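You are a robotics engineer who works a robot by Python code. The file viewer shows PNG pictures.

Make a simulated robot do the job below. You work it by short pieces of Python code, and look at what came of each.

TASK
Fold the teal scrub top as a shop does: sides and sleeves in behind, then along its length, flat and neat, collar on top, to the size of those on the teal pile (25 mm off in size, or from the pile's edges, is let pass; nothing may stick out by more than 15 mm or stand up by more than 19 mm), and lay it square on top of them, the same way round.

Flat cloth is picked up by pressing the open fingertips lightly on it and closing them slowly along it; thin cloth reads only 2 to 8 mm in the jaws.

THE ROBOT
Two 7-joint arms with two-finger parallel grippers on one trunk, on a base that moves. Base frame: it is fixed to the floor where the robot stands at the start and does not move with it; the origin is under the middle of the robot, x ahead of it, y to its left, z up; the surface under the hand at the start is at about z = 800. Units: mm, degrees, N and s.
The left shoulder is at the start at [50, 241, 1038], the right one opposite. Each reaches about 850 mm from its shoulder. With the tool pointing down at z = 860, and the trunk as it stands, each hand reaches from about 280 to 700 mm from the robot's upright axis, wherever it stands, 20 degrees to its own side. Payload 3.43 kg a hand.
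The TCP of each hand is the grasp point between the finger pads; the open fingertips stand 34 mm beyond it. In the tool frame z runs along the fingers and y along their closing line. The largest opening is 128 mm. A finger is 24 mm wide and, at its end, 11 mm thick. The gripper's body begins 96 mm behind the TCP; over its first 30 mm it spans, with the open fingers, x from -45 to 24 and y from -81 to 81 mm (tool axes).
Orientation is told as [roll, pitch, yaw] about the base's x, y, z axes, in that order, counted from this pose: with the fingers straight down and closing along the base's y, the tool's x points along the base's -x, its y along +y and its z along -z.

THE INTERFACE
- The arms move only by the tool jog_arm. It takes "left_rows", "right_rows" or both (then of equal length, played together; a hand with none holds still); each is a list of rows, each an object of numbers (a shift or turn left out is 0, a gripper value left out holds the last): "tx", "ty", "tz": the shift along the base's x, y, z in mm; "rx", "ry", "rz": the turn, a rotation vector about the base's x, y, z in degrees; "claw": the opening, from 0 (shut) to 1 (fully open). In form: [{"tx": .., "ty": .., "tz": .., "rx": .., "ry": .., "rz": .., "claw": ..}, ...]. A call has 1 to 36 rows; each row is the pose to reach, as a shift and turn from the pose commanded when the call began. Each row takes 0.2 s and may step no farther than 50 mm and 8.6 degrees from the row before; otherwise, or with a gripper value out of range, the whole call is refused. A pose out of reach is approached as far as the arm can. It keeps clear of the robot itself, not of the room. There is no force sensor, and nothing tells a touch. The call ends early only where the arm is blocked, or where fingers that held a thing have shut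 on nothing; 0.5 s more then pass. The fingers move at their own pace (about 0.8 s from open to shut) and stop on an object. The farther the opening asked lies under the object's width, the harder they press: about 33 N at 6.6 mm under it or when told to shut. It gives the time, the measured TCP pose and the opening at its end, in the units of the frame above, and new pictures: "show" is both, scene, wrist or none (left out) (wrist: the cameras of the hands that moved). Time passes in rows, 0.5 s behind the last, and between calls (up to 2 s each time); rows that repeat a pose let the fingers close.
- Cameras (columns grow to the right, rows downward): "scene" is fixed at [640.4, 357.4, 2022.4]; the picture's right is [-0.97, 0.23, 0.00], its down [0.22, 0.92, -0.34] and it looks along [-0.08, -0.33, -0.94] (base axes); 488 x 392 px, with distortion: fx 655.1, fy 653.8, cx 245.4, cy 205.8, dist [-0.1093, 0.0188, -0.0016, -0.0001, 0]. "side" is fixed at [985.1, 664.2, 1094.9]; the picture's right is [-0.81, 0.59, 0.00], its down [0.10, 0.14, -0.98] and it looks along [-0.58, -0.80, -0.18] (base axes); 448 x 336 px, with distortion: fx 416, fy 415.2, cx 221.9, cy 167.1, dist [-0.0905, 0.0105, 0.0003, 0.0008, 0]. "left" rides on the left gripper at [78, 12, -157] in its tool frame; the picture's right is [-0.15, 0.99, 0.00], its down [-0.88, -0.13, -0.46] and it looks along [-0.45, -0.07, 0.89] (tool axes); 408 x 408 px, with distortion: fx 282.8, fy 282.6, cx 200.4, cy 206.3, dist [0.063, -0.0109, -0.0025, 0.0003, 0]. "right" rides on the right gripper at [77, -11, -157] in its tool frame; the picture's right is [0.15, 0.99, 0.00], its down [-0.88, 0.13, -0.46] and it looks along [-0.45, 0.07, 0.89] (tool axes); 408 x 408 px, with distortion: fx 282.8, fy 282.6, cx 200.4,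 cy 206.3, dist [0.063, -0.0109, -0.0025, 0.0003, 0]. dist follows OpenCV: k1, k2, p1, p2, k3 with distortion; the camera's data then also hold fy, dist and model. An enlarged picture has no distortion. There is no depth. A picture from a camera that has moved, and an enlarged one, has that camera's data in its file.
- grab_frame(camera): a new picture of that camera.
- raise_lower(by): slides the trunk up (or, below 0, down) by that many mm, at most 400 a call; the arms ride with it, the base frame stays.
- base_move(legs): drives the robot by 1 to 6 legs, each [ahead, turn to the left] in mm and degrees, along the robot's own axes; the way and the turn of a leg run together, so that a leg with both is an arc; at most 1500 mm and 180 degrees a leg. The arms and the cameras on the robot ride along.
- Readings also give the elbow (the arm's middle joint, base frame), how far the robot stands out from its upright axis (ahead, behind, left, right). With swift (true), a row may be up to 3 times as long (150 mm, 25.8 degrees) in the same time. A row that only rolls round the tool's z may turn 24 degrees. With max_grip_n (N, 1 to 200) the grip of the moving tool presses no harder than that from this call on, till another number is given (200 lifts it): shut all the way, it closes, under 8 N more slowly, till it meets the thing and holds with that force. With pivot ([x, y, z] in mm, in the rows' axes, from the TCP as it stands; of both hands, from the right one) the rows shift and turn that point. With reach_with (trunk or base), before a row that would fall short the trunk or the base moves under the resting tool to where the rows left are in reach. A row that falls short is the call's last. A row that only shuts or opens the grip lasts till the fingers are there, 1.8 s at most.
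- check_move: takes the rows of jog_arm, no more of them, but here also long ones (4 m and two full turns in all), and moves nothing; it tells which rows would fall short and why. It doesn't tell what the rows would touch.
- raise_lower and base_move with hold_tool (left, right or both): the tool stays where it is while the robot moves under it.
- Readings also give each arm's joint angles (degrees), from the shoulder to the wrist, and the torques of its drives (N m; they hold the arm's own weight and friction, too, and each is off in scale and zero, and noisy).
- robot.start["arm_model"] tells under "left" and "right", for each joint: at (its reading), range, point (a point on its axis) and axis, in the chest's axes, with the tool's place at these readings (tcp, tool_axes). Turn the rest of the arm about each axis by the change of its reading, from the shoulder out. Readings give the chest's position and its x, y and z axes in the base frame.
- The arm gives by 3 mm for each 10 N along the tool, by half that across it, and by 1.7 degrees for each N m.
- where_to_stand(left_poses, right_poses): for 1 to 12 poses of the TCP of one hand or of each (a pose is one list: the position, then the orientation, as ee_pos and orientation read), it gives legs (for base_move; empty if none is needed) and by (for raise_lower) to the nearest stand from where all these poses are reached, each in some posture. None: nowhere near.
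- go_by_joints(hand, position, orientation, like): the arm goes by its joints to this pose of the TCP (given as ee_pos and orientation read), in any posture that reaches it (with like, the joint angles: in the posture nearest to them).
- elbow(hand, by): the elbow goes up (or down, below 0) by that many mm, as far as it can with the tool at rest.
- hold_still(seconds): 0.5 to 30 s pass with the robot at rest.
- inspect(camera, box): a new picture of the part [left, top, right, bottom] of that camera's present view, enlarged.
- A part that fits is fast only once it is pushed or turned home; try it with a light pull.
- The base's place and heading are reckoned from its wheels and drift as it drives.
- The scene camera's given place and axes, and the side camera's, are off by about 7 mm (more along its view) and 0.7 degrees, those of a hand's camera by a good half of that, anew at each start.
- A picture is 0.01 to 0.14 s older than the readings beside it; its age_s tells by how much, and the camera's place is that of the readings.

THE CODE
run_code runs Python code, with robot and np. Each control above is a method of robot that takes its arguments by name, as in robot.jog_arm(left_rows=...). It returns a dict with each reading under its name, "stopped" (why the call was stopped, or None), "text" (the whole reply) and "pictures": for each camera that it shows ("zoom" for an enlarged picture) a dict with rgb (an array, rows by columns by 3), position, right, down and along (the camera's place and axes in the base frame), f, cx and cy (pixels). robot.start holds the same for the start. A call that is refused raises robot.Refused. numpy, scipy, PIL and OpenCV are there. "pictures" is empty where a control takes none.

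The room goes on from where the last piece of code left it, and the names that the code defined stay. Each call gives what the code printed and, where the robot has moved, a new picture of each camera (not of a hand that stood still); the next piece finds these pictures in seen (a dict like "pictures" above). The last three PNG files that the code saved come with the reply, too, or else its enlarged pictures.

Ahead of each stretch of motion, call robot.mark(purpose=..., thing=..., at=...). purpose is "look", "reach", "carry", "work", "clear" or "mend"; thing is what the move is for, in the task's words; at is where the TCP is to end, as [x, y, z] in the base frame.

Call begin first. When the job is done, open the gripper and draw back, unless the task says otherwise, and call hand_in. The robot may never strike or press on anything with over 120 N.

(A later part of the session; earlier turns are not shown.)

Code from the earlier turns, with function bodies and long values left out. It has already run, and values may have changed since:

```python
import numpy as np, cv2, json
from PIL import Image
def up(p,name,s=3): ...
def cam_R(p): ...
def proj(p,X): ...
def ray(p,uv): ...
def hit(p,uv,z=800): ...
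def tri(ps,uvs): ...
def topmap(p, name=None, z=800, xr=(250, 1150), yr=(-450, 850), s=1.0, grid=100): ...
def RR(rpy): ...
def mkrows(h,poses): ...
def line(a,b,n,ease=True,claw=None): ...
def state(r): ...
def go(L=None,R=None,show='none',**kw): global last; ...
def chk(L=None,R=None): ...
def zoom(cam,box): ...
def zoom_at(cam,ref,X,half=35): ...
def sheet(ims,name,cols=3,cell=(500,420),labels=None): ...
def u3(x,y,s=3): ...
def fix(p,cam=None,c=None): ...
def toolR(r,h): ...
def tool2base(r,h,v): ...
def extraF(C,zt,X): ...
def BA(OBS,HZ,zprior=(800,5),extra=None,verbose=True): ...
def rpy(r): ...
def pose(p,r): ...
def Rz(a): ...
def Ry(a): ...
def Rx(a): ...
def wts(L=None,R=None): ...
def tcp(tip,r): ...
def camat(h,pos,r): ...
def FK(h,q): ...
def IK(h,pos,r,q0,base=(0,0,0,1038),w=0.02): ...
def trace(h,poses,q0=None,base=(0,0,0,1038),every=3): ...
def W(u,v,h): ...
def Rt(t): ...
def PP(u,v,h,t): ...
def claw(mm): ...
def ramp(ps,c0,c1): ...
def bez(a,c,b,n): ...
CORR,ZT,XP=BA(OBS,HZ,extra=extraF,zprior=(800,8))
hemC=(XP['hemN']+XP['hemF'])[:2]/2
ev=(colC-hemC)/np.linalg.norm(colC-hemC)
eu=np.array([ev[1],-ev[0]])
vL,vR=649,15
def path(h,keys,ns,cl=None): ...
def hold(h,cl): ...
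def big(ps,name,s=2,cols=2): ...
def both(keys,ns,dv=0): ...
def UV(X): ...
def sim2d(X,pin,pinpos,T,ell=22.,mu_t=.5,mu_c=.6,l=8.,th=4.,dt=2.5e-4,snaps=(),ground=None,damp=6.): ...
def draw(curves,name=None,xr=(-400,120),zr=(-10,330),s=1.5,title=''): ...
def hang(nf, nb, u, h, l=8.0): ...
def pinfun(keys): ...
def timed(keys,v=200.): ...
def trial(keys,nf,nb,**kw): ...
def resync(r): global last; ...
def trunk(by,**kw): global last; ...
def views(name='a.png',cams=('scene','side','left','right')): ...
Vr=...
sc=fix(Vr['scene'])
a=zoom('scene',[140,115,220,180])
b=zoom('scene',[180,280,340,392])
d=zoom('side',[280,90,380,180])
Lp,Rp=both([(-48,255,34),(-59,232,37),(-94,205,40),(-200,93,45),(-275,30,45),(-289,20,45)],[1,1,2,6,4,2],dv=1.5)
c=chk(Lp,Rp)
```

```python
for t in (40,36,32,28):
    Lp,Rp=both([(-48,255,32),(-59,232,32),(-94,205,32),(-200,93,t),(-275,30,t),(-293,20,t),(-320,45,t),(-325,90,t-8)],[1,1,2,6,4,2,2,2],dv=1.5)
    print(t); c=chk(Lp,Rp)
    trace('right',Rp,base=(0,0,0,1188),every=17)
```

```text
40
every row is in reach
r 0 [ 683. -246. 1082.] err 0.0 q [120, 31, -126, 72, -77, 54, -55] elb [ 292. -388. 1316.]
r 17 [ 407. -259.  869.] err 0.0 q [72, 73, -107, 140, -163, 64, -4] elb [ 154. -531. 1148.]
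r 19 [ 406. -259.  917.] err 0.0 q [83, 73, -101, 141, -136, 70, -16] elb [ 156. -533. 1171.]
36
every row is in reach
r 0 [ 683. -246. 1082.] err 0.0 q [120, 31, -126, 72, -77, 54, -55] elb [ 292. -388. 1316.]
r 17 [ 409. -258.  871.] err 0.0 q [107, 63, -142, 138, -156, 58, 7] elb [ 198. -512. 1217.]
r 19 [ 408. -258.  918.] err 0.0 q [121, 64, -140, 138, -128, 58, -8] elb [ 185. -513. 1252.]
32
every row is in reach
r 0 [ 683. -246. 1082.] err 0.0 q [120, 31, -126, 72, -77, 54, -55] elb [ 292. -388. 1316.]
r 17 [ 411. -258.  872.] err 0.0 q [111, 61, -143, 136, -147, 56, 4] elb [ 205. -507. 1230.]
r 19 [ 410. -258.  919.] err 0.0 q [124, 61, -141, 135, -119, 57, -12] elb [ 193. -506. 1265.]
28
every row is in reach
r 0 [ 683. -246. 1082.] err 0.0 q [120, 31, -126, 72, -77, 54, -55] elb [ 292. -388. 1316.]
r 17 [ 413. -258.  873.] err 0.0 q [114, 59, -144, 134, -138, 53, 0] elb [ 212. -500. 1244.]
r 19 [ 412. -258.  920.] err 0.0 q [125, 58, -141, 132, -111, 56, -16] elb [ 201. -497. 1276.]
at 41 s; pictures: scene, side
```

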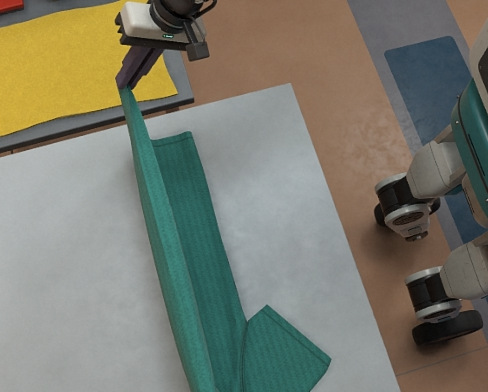

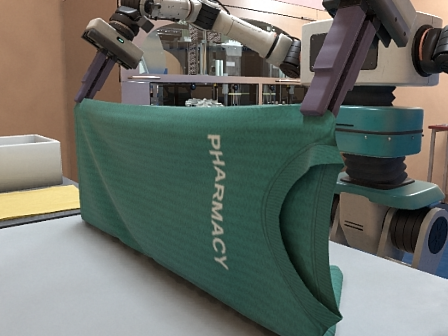

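```python
Lp,Rp=both([(-48,255,32),(-59,232,33),(-94,205,34),(-185,108,39)],[1,1,2,6],dv=1.5)
robot.mark(purpose='work',thing='teal scrub top: lay the front over, near side and sleeve under',at=[float(v) for v in PP(-291,vL,19,40)[0]])
r=go(Lp,Rp); print(r['left_elbow'],r['right_elbow'])
Ve=views()
```

```text
left [512.6, 383.0, 932.5] [39.1, -0.1, -87.4] open 6.5 | cmd [512.6 384.1 932.6] | q [108.2, 78.4, -124.6, 117.8, 50.8, -47.7, -30.6] tq [8.99, -3.47, 6.6, -1.68, -0.58, -0.07, -0.06]
right [542.6, -252.6, 932.2] [38.8, 0.1, -87.2] open 6.1 | cmd [ 542.4 -252.2  932.6] | q [106.1, 55.6, -123.9, 117.0, -132.5, 51.7, -12.0] tq [8.59, -2.31, 5.78, -0.19, -0.79, -0.17, -0.09]
t 43.6 stopped None chest [0.2, 0.0, 1188.6] base [-1.9, 3.4, 0.1]
[128.0, 542.0, 1202.0] [235.0, -488.0, 1230.0]
at 45 s; pictures: scene, right, left, side, a.png
```

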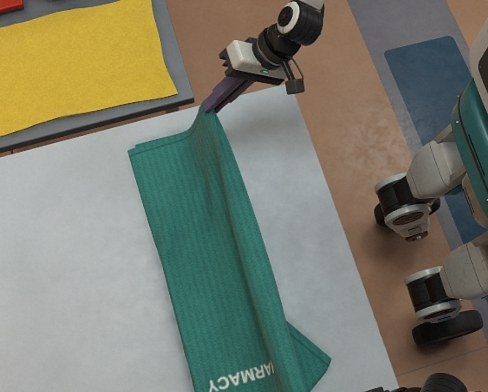

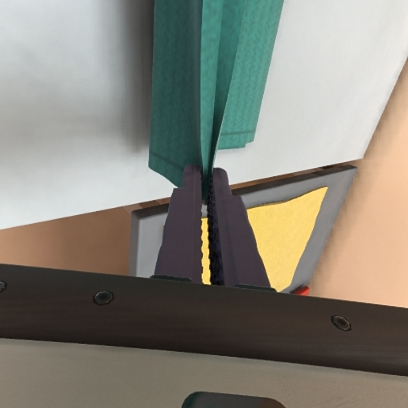

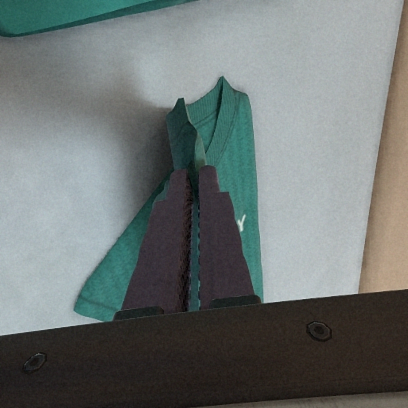

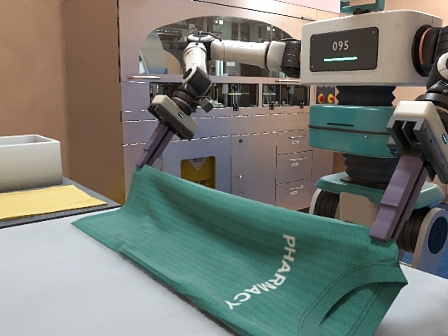

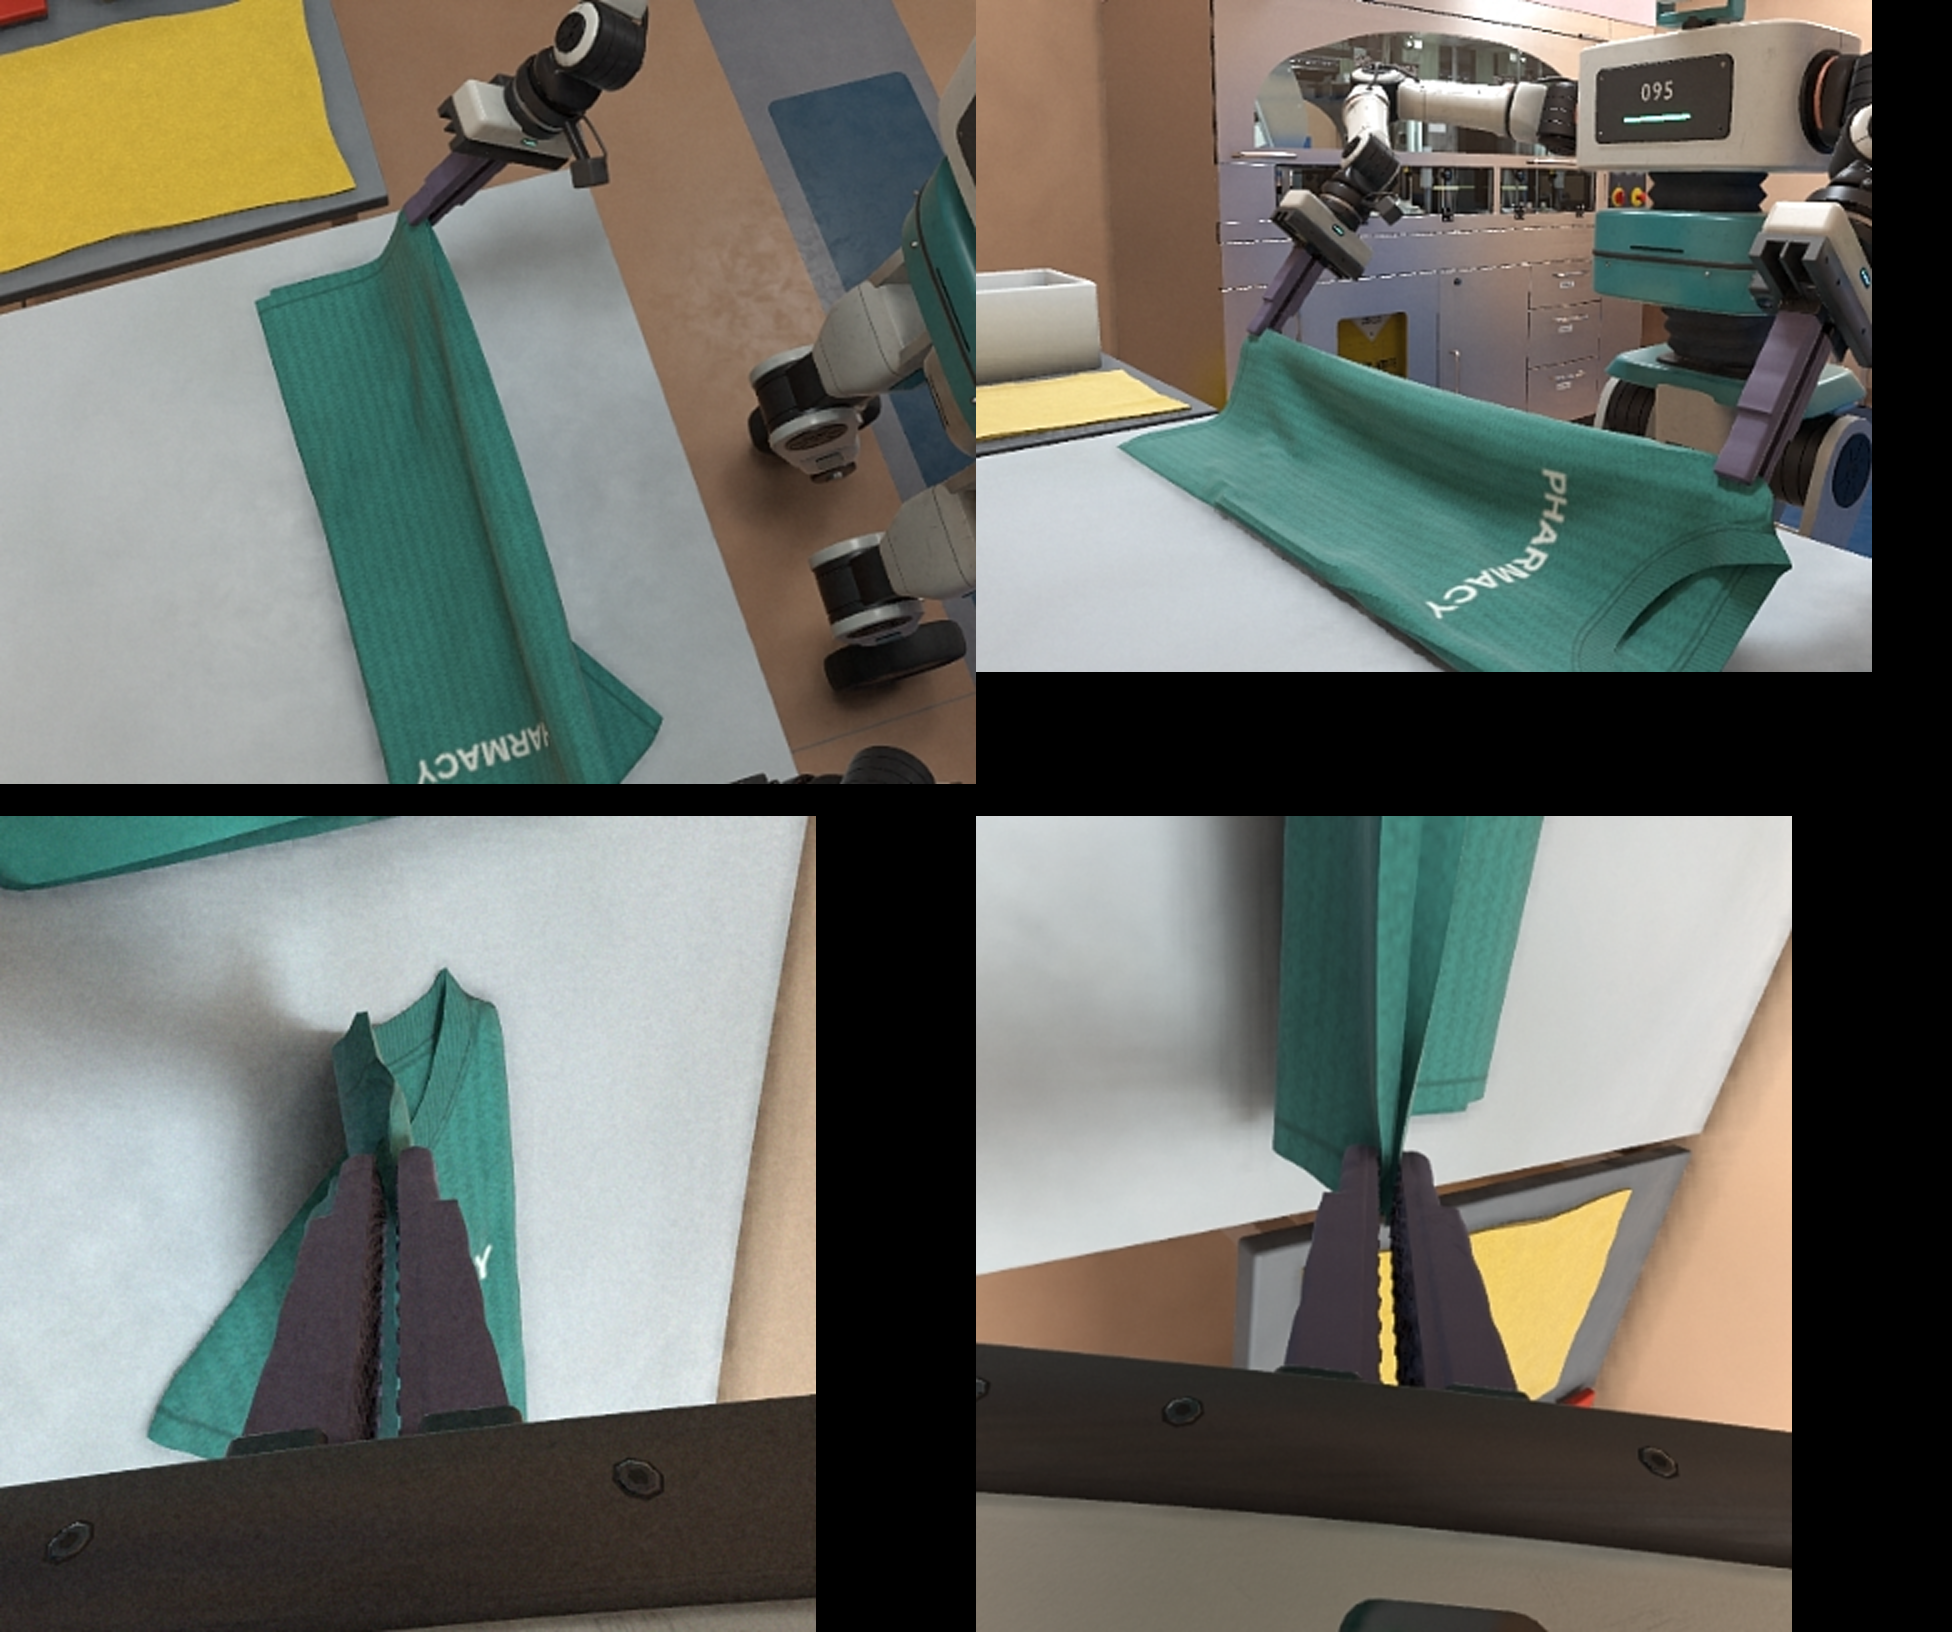

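```python
def uvmap(p,name=None,h=6,ur=(-400,50),vr=(-60,760),s=2.0,grid=50):
    us=np.arange(ur[1],ur[0],-1/s); vs=np.arange(vr[1],vr[0],-1/s); Vv,Uu=np.meshgrid(vs,us)
    X=np.concatenate([hemC+Uu[...,None]*eu+Vv[...,None]*ev,np.full(Uu.shape+(1,),ZT+h)],-1)
    ps=p if isinstance(p,list) else [p]; im=np.zeros(Uu.shape+(3,),np.uint8)
    for q in ps:
        uv=proj(fix(q),X).astype(np.float32); H_,W_=q['rgb'].shape[:2]; ok=(uv[...,0]>1)&(uv[...,1]>1)&(uv[...,0]<W_-2)&(uv[...,1]<H_-2)
        im[ok]=cv2.remap(q['rgb'],uv[...,0],uv[...,1],cv2.INTER_CUBIC)[ok]
    ov=im.copy()
    for x in range(int(np.ceil(ur[0]/grid))*grid,ur[1]+1,grid):
        r_=int(round((ur[1]-x)*s)); cv2.line(ov,(0,r_),(im.shape[1],r_),(255,255,0),1)
        for I in(im,ov): cv2.putText(I,str(x),(2,r_-2),0,0.45,(255,0,0),1)
    for y in range(int(np.ceil(vr[0]/grid))*grid,vr[1]+1,grid):
        c_=int(round((vr[1]-y)*s)); cv2.line(ov,(c_,0),(c_,im.shape[0]),(255,255,0),1)
        for I in(im,ov): cv2.putText(I,str(y),(c_+2,12),0,0.45,(255,0,0),1)
    im=cv2.addWeighted(im,0.7,ov,0.3,0)
    if name: Image.fromarray(im).save(name)
    return im
a=zoom('scene',[110,100,310,260]); b=zoom('scene',[140,232,340,392])
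m1=uvmap([a,b],h=8); m2=uvmap(Ve['left'],h=8,ur=(-300,50))
Image.fromarray(np.vstack([m1,m2])).save('a.png')
c=zoom('side',[60,190,220,310]); d=zoom('side',[170,216,330,336]); big([c,d],'b.png')
```

```text
at 45 s; pictures: a.png, b.png
```

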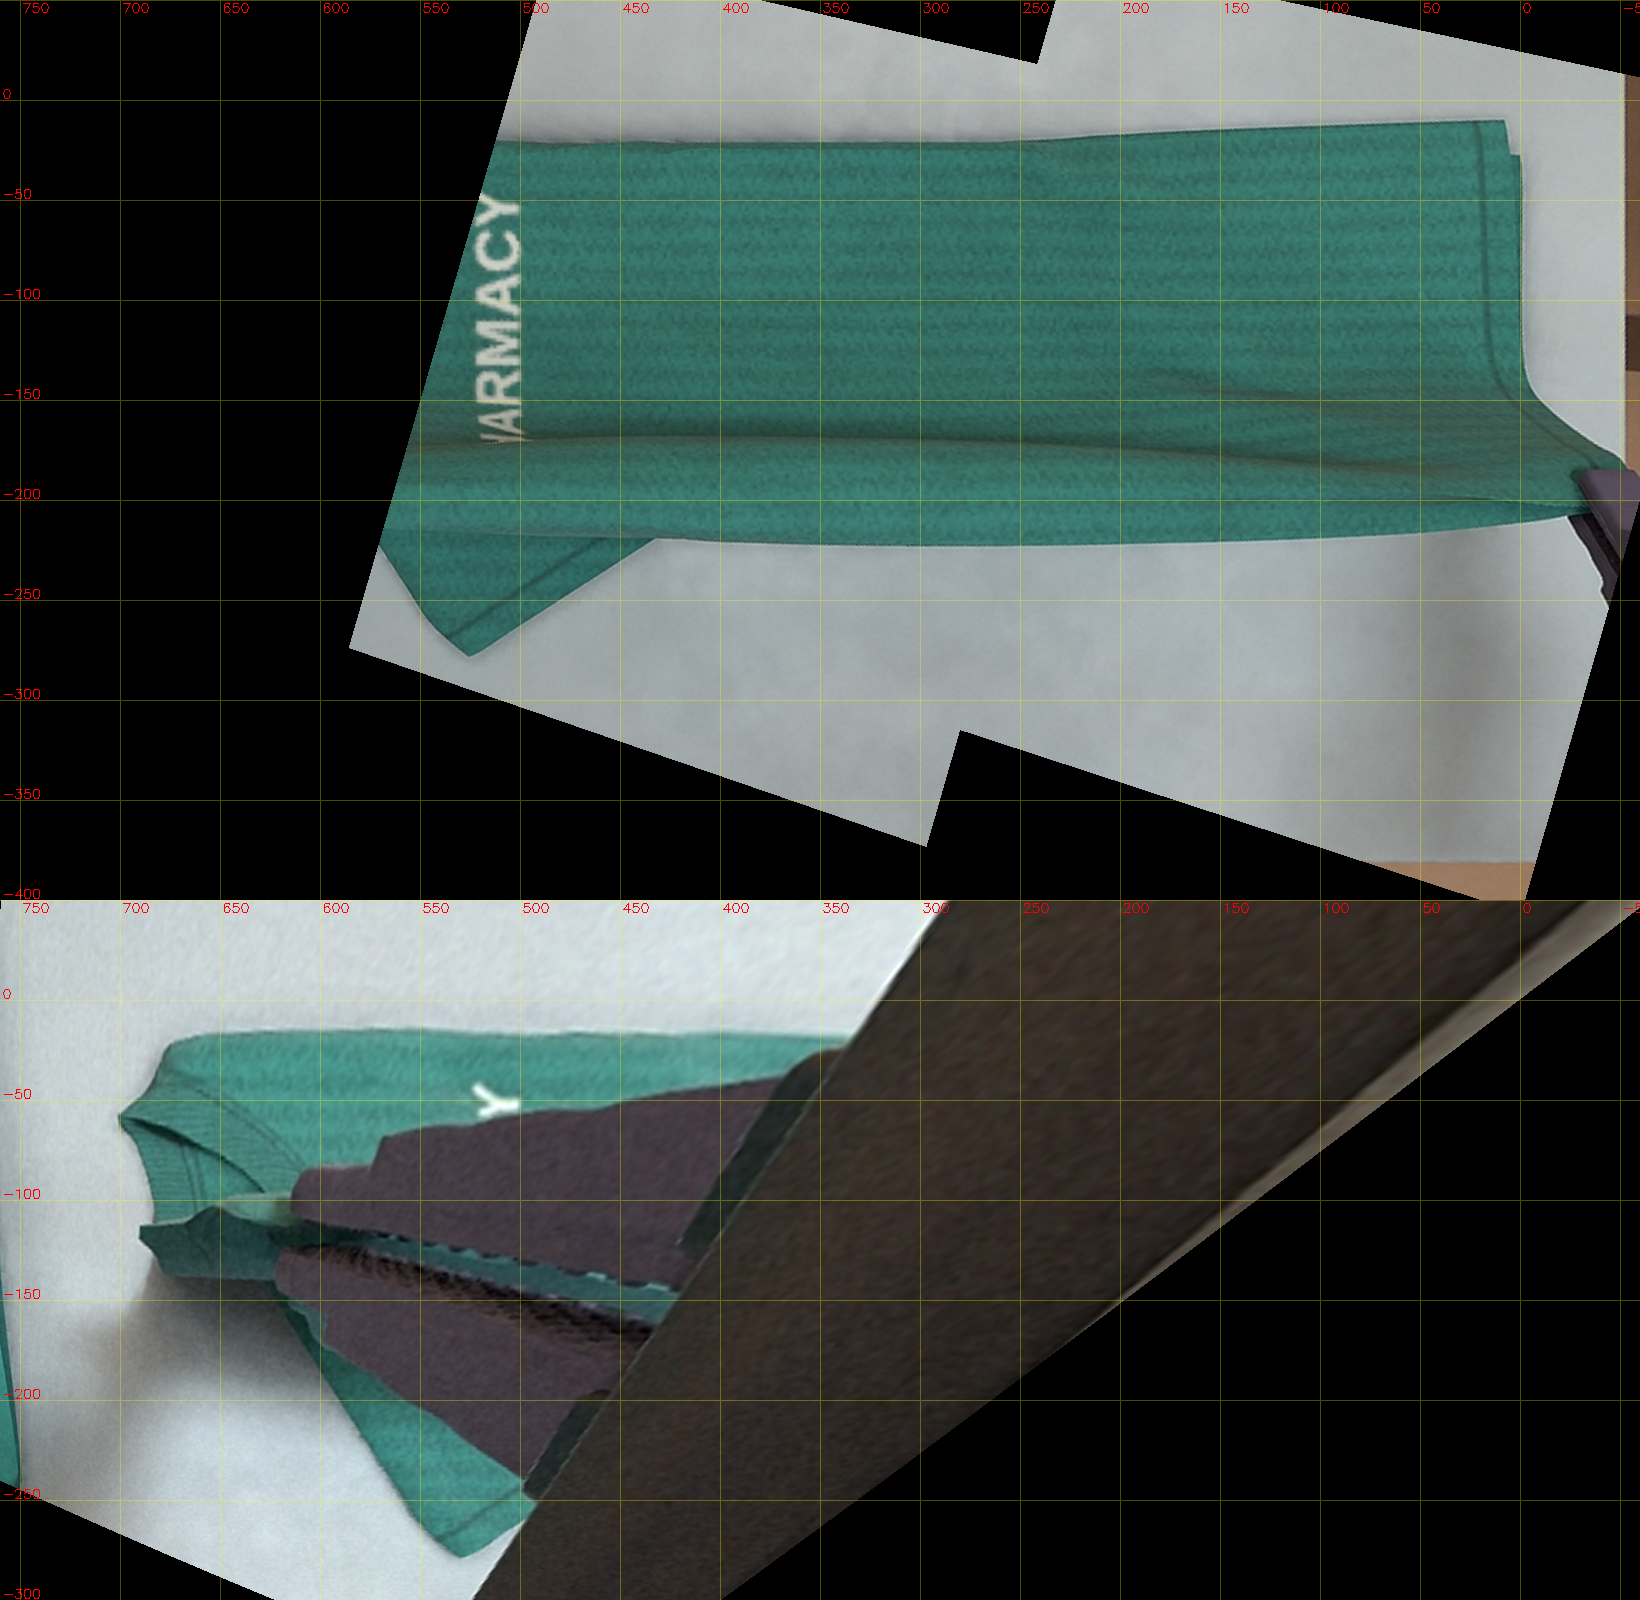

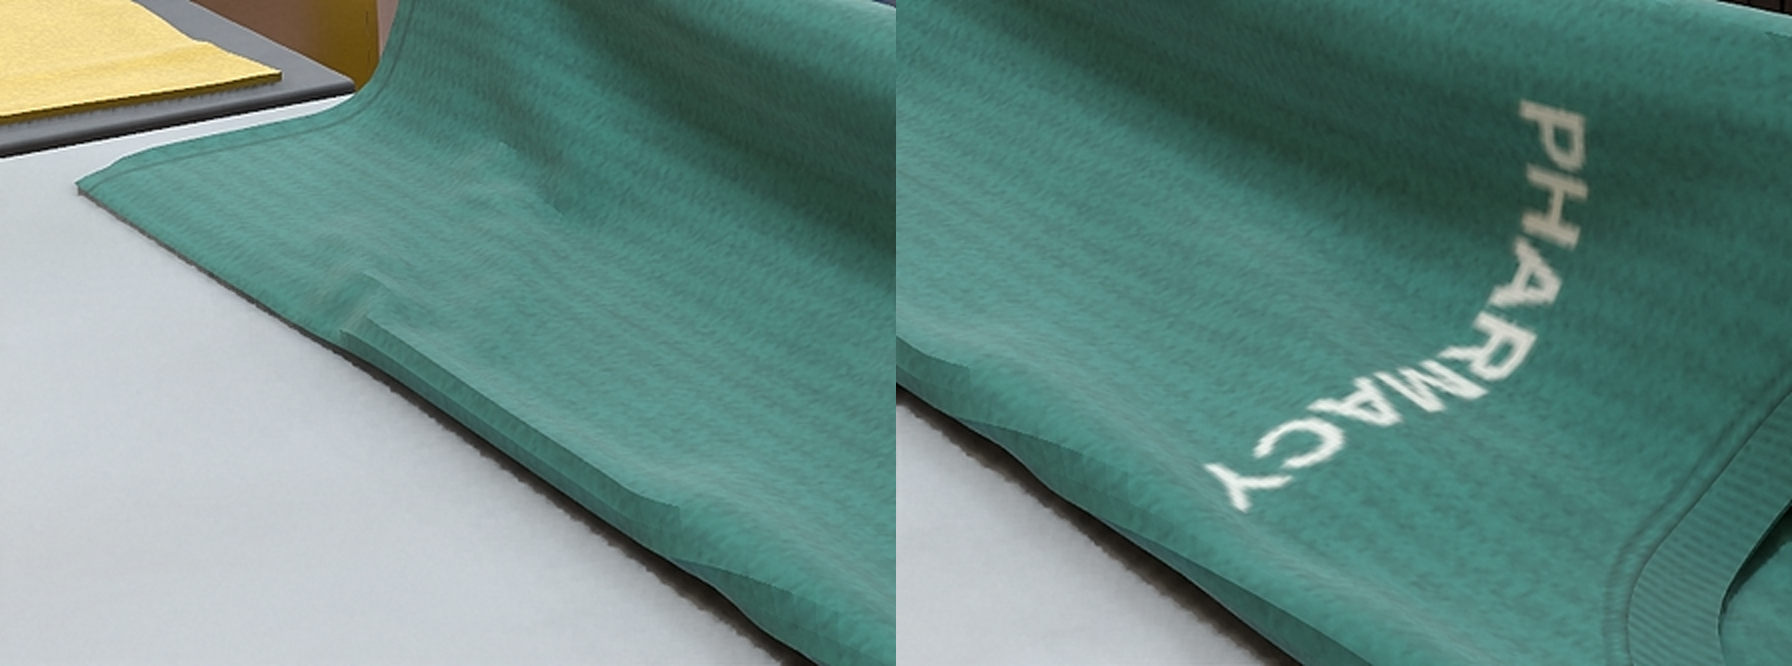

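```python
Lp,Rp=both([(-202,92,40),(-272,36,40)],[1,5],dv=1.5)
c=chk(Lp,Rp)
if 'every row' in c['text']:
    r=go(Lp,Rp); print(r['left_elbow'],r['right_elbow'])
    Ve=views()
    a=zoom('scene',[110,100,310,260]); b=zoom('scene',[160,232,360,392])
    m1=uvmap([Ve['scene'],a,b],h=8); m2=uvmap(Ve['left'],h=8,ur=(-350,50))
    Image.fromarray(np.vstack([m1,m2])).save('b.png')
```

```text
every row is in reach
left [425.0, 379.2, 859.6] [40.1, 0.1, -87.4] open 6.5 | cmd [425.2 380.  860.2] | q [96.8, 88.6, -130.6, 129.3, 23.5, -44.4, -14.9] tq [6.05, -1.65, 5.79, -0.08, -0.53, -0.29, -0.06]
right [454.5, -256.1, 860.2] [40.0, -0.1, -87.5] open 6.1 | cmd [ 455.  -256.3  860.2] | q [87.9, 64.3, -121.5, 130.3, -158.6, 58.4, 0.8] tq [7.09, 0.26, 5.07, 1.62, -0.73, 0.04, -0.07]
t 46.7 stopped None chest [0.1, -0.0, 1187.4] base [-1.9, 3.4, 0.1]
[74.0, 551.0, 1177.0] [200.0, -513.0, 1171.0]
at 47 s; pictures: scene, right, left, side, a.png, b.png
```

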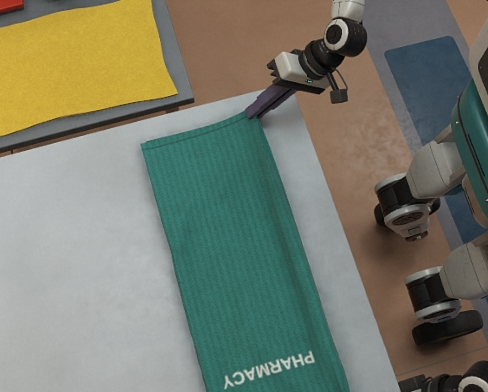

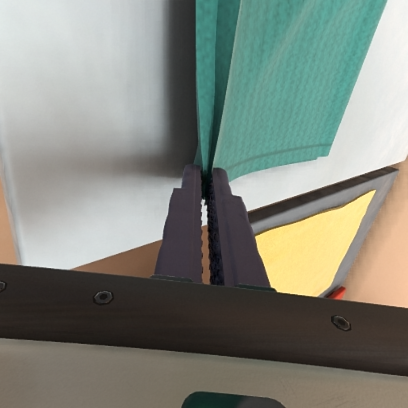

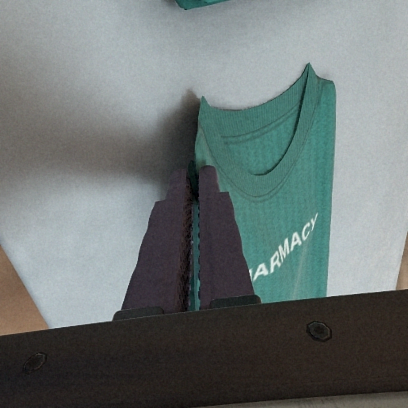

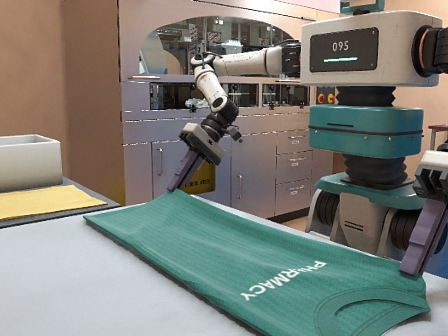

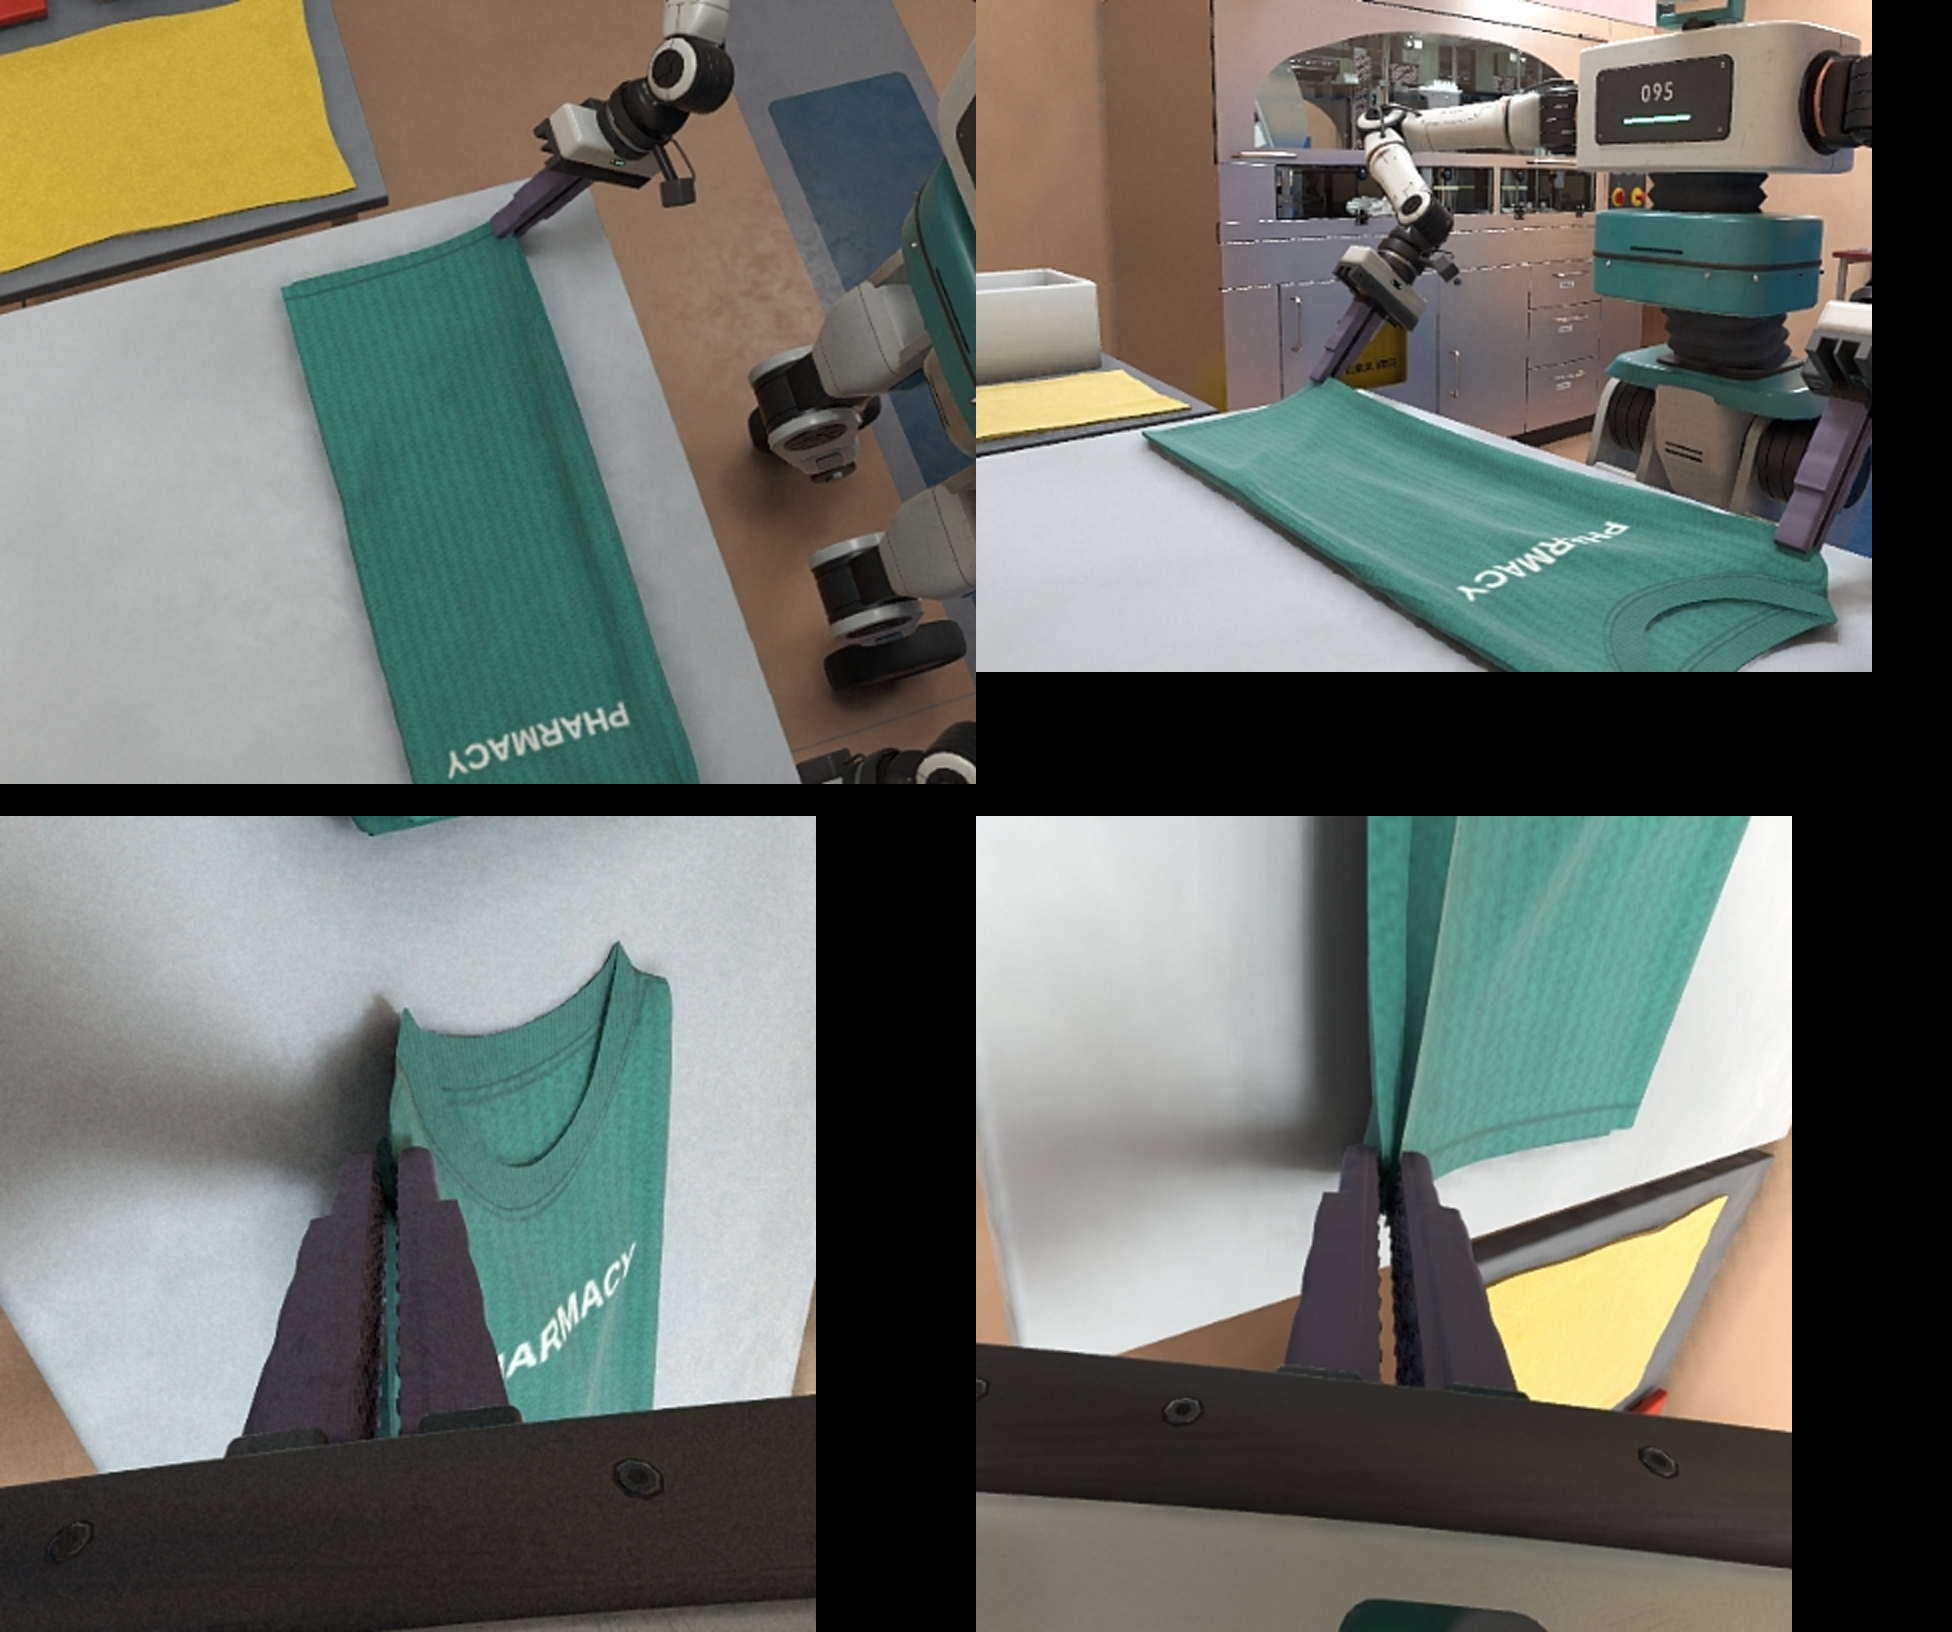

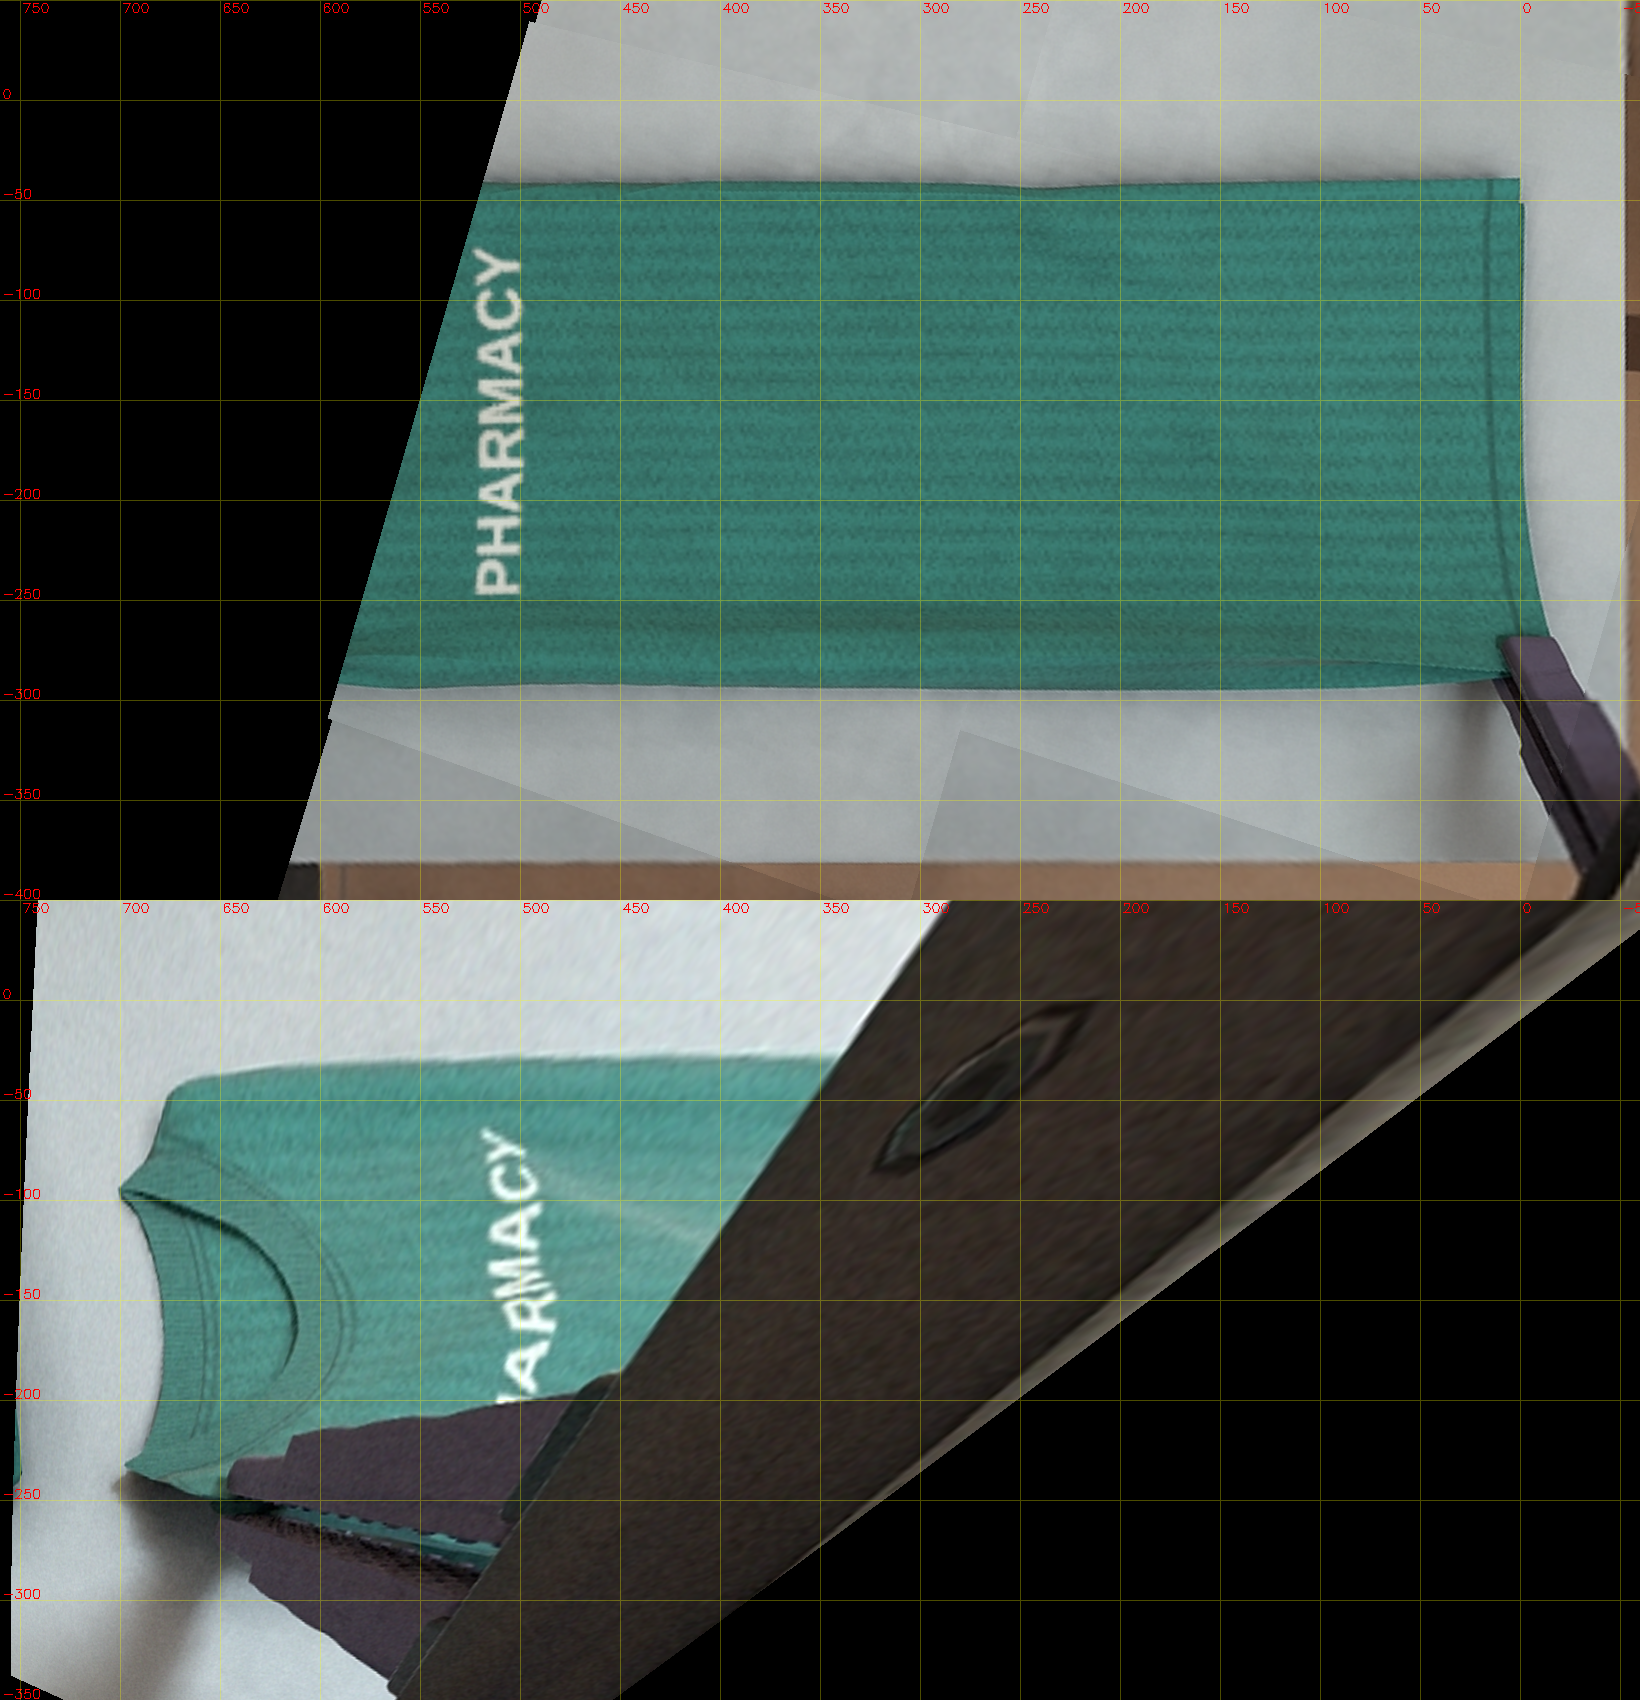

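```python
Lp,Rp=both([(-295,20,40)],[3],dv=1.5)
c=chk(Lp,Rp)
if 'every row' in c['text']:
    r=go(Lp,Rp); print(r['left_elbow'],r['right_elbow'])
    Ve=views()
    a=zoom('scene',[110,100,310,260]); b=zoom('scene',[160,232,360,392])
    m1=uvmap([Ve['scene'],a,b],h=8); m2=uvmap(Ve['left'],h=8,ur=(-350,50))
    Image.fromarray(np.vstack([m1,m2])).save('b.png')
    c=zoom('side',[75,180,235,300]); d=zoom('side',[170,216,330,336]); e=zoom('side',[288,216,448,336]); f=zoom('left',[170,40,380,300]); big([c,d,e,f],'a.png')
```

```text
every row is in reach
left [401.7, 378.6, 844.0] [40.1, 0.1, -87.4] open 6.5 | cmd [402.2 378.9 844.2] | q [93.9, 90.8, -132.7, 131.2, 16.2, -43.7, -10.9] tq [5.29, -0.82, 5.23, 0.77, -0.53, -0.38, 0.06]
right [431.6, -257.3, 844.7] [40.0, -0.1, -87.4] open 6.1 | cmd [ 432.  -257.4  844.2] | q [70.7, 68.2, -107.4, 132.6, -163.8, 61.2, -3.0] tq [5.56, 4.07, 4.7, 2.64, -0.76, -0.08, -0.11]
t 48.1 stopped None chest [0.1, 0.2, 1186.9] base [-1.9, 3.4, 0.1]
[61.0, 551.0, 1174.0] [173.0, -522.0, 1137.0]
at 48 s; pictures: scene, right, left, side, b.png, a.png
```

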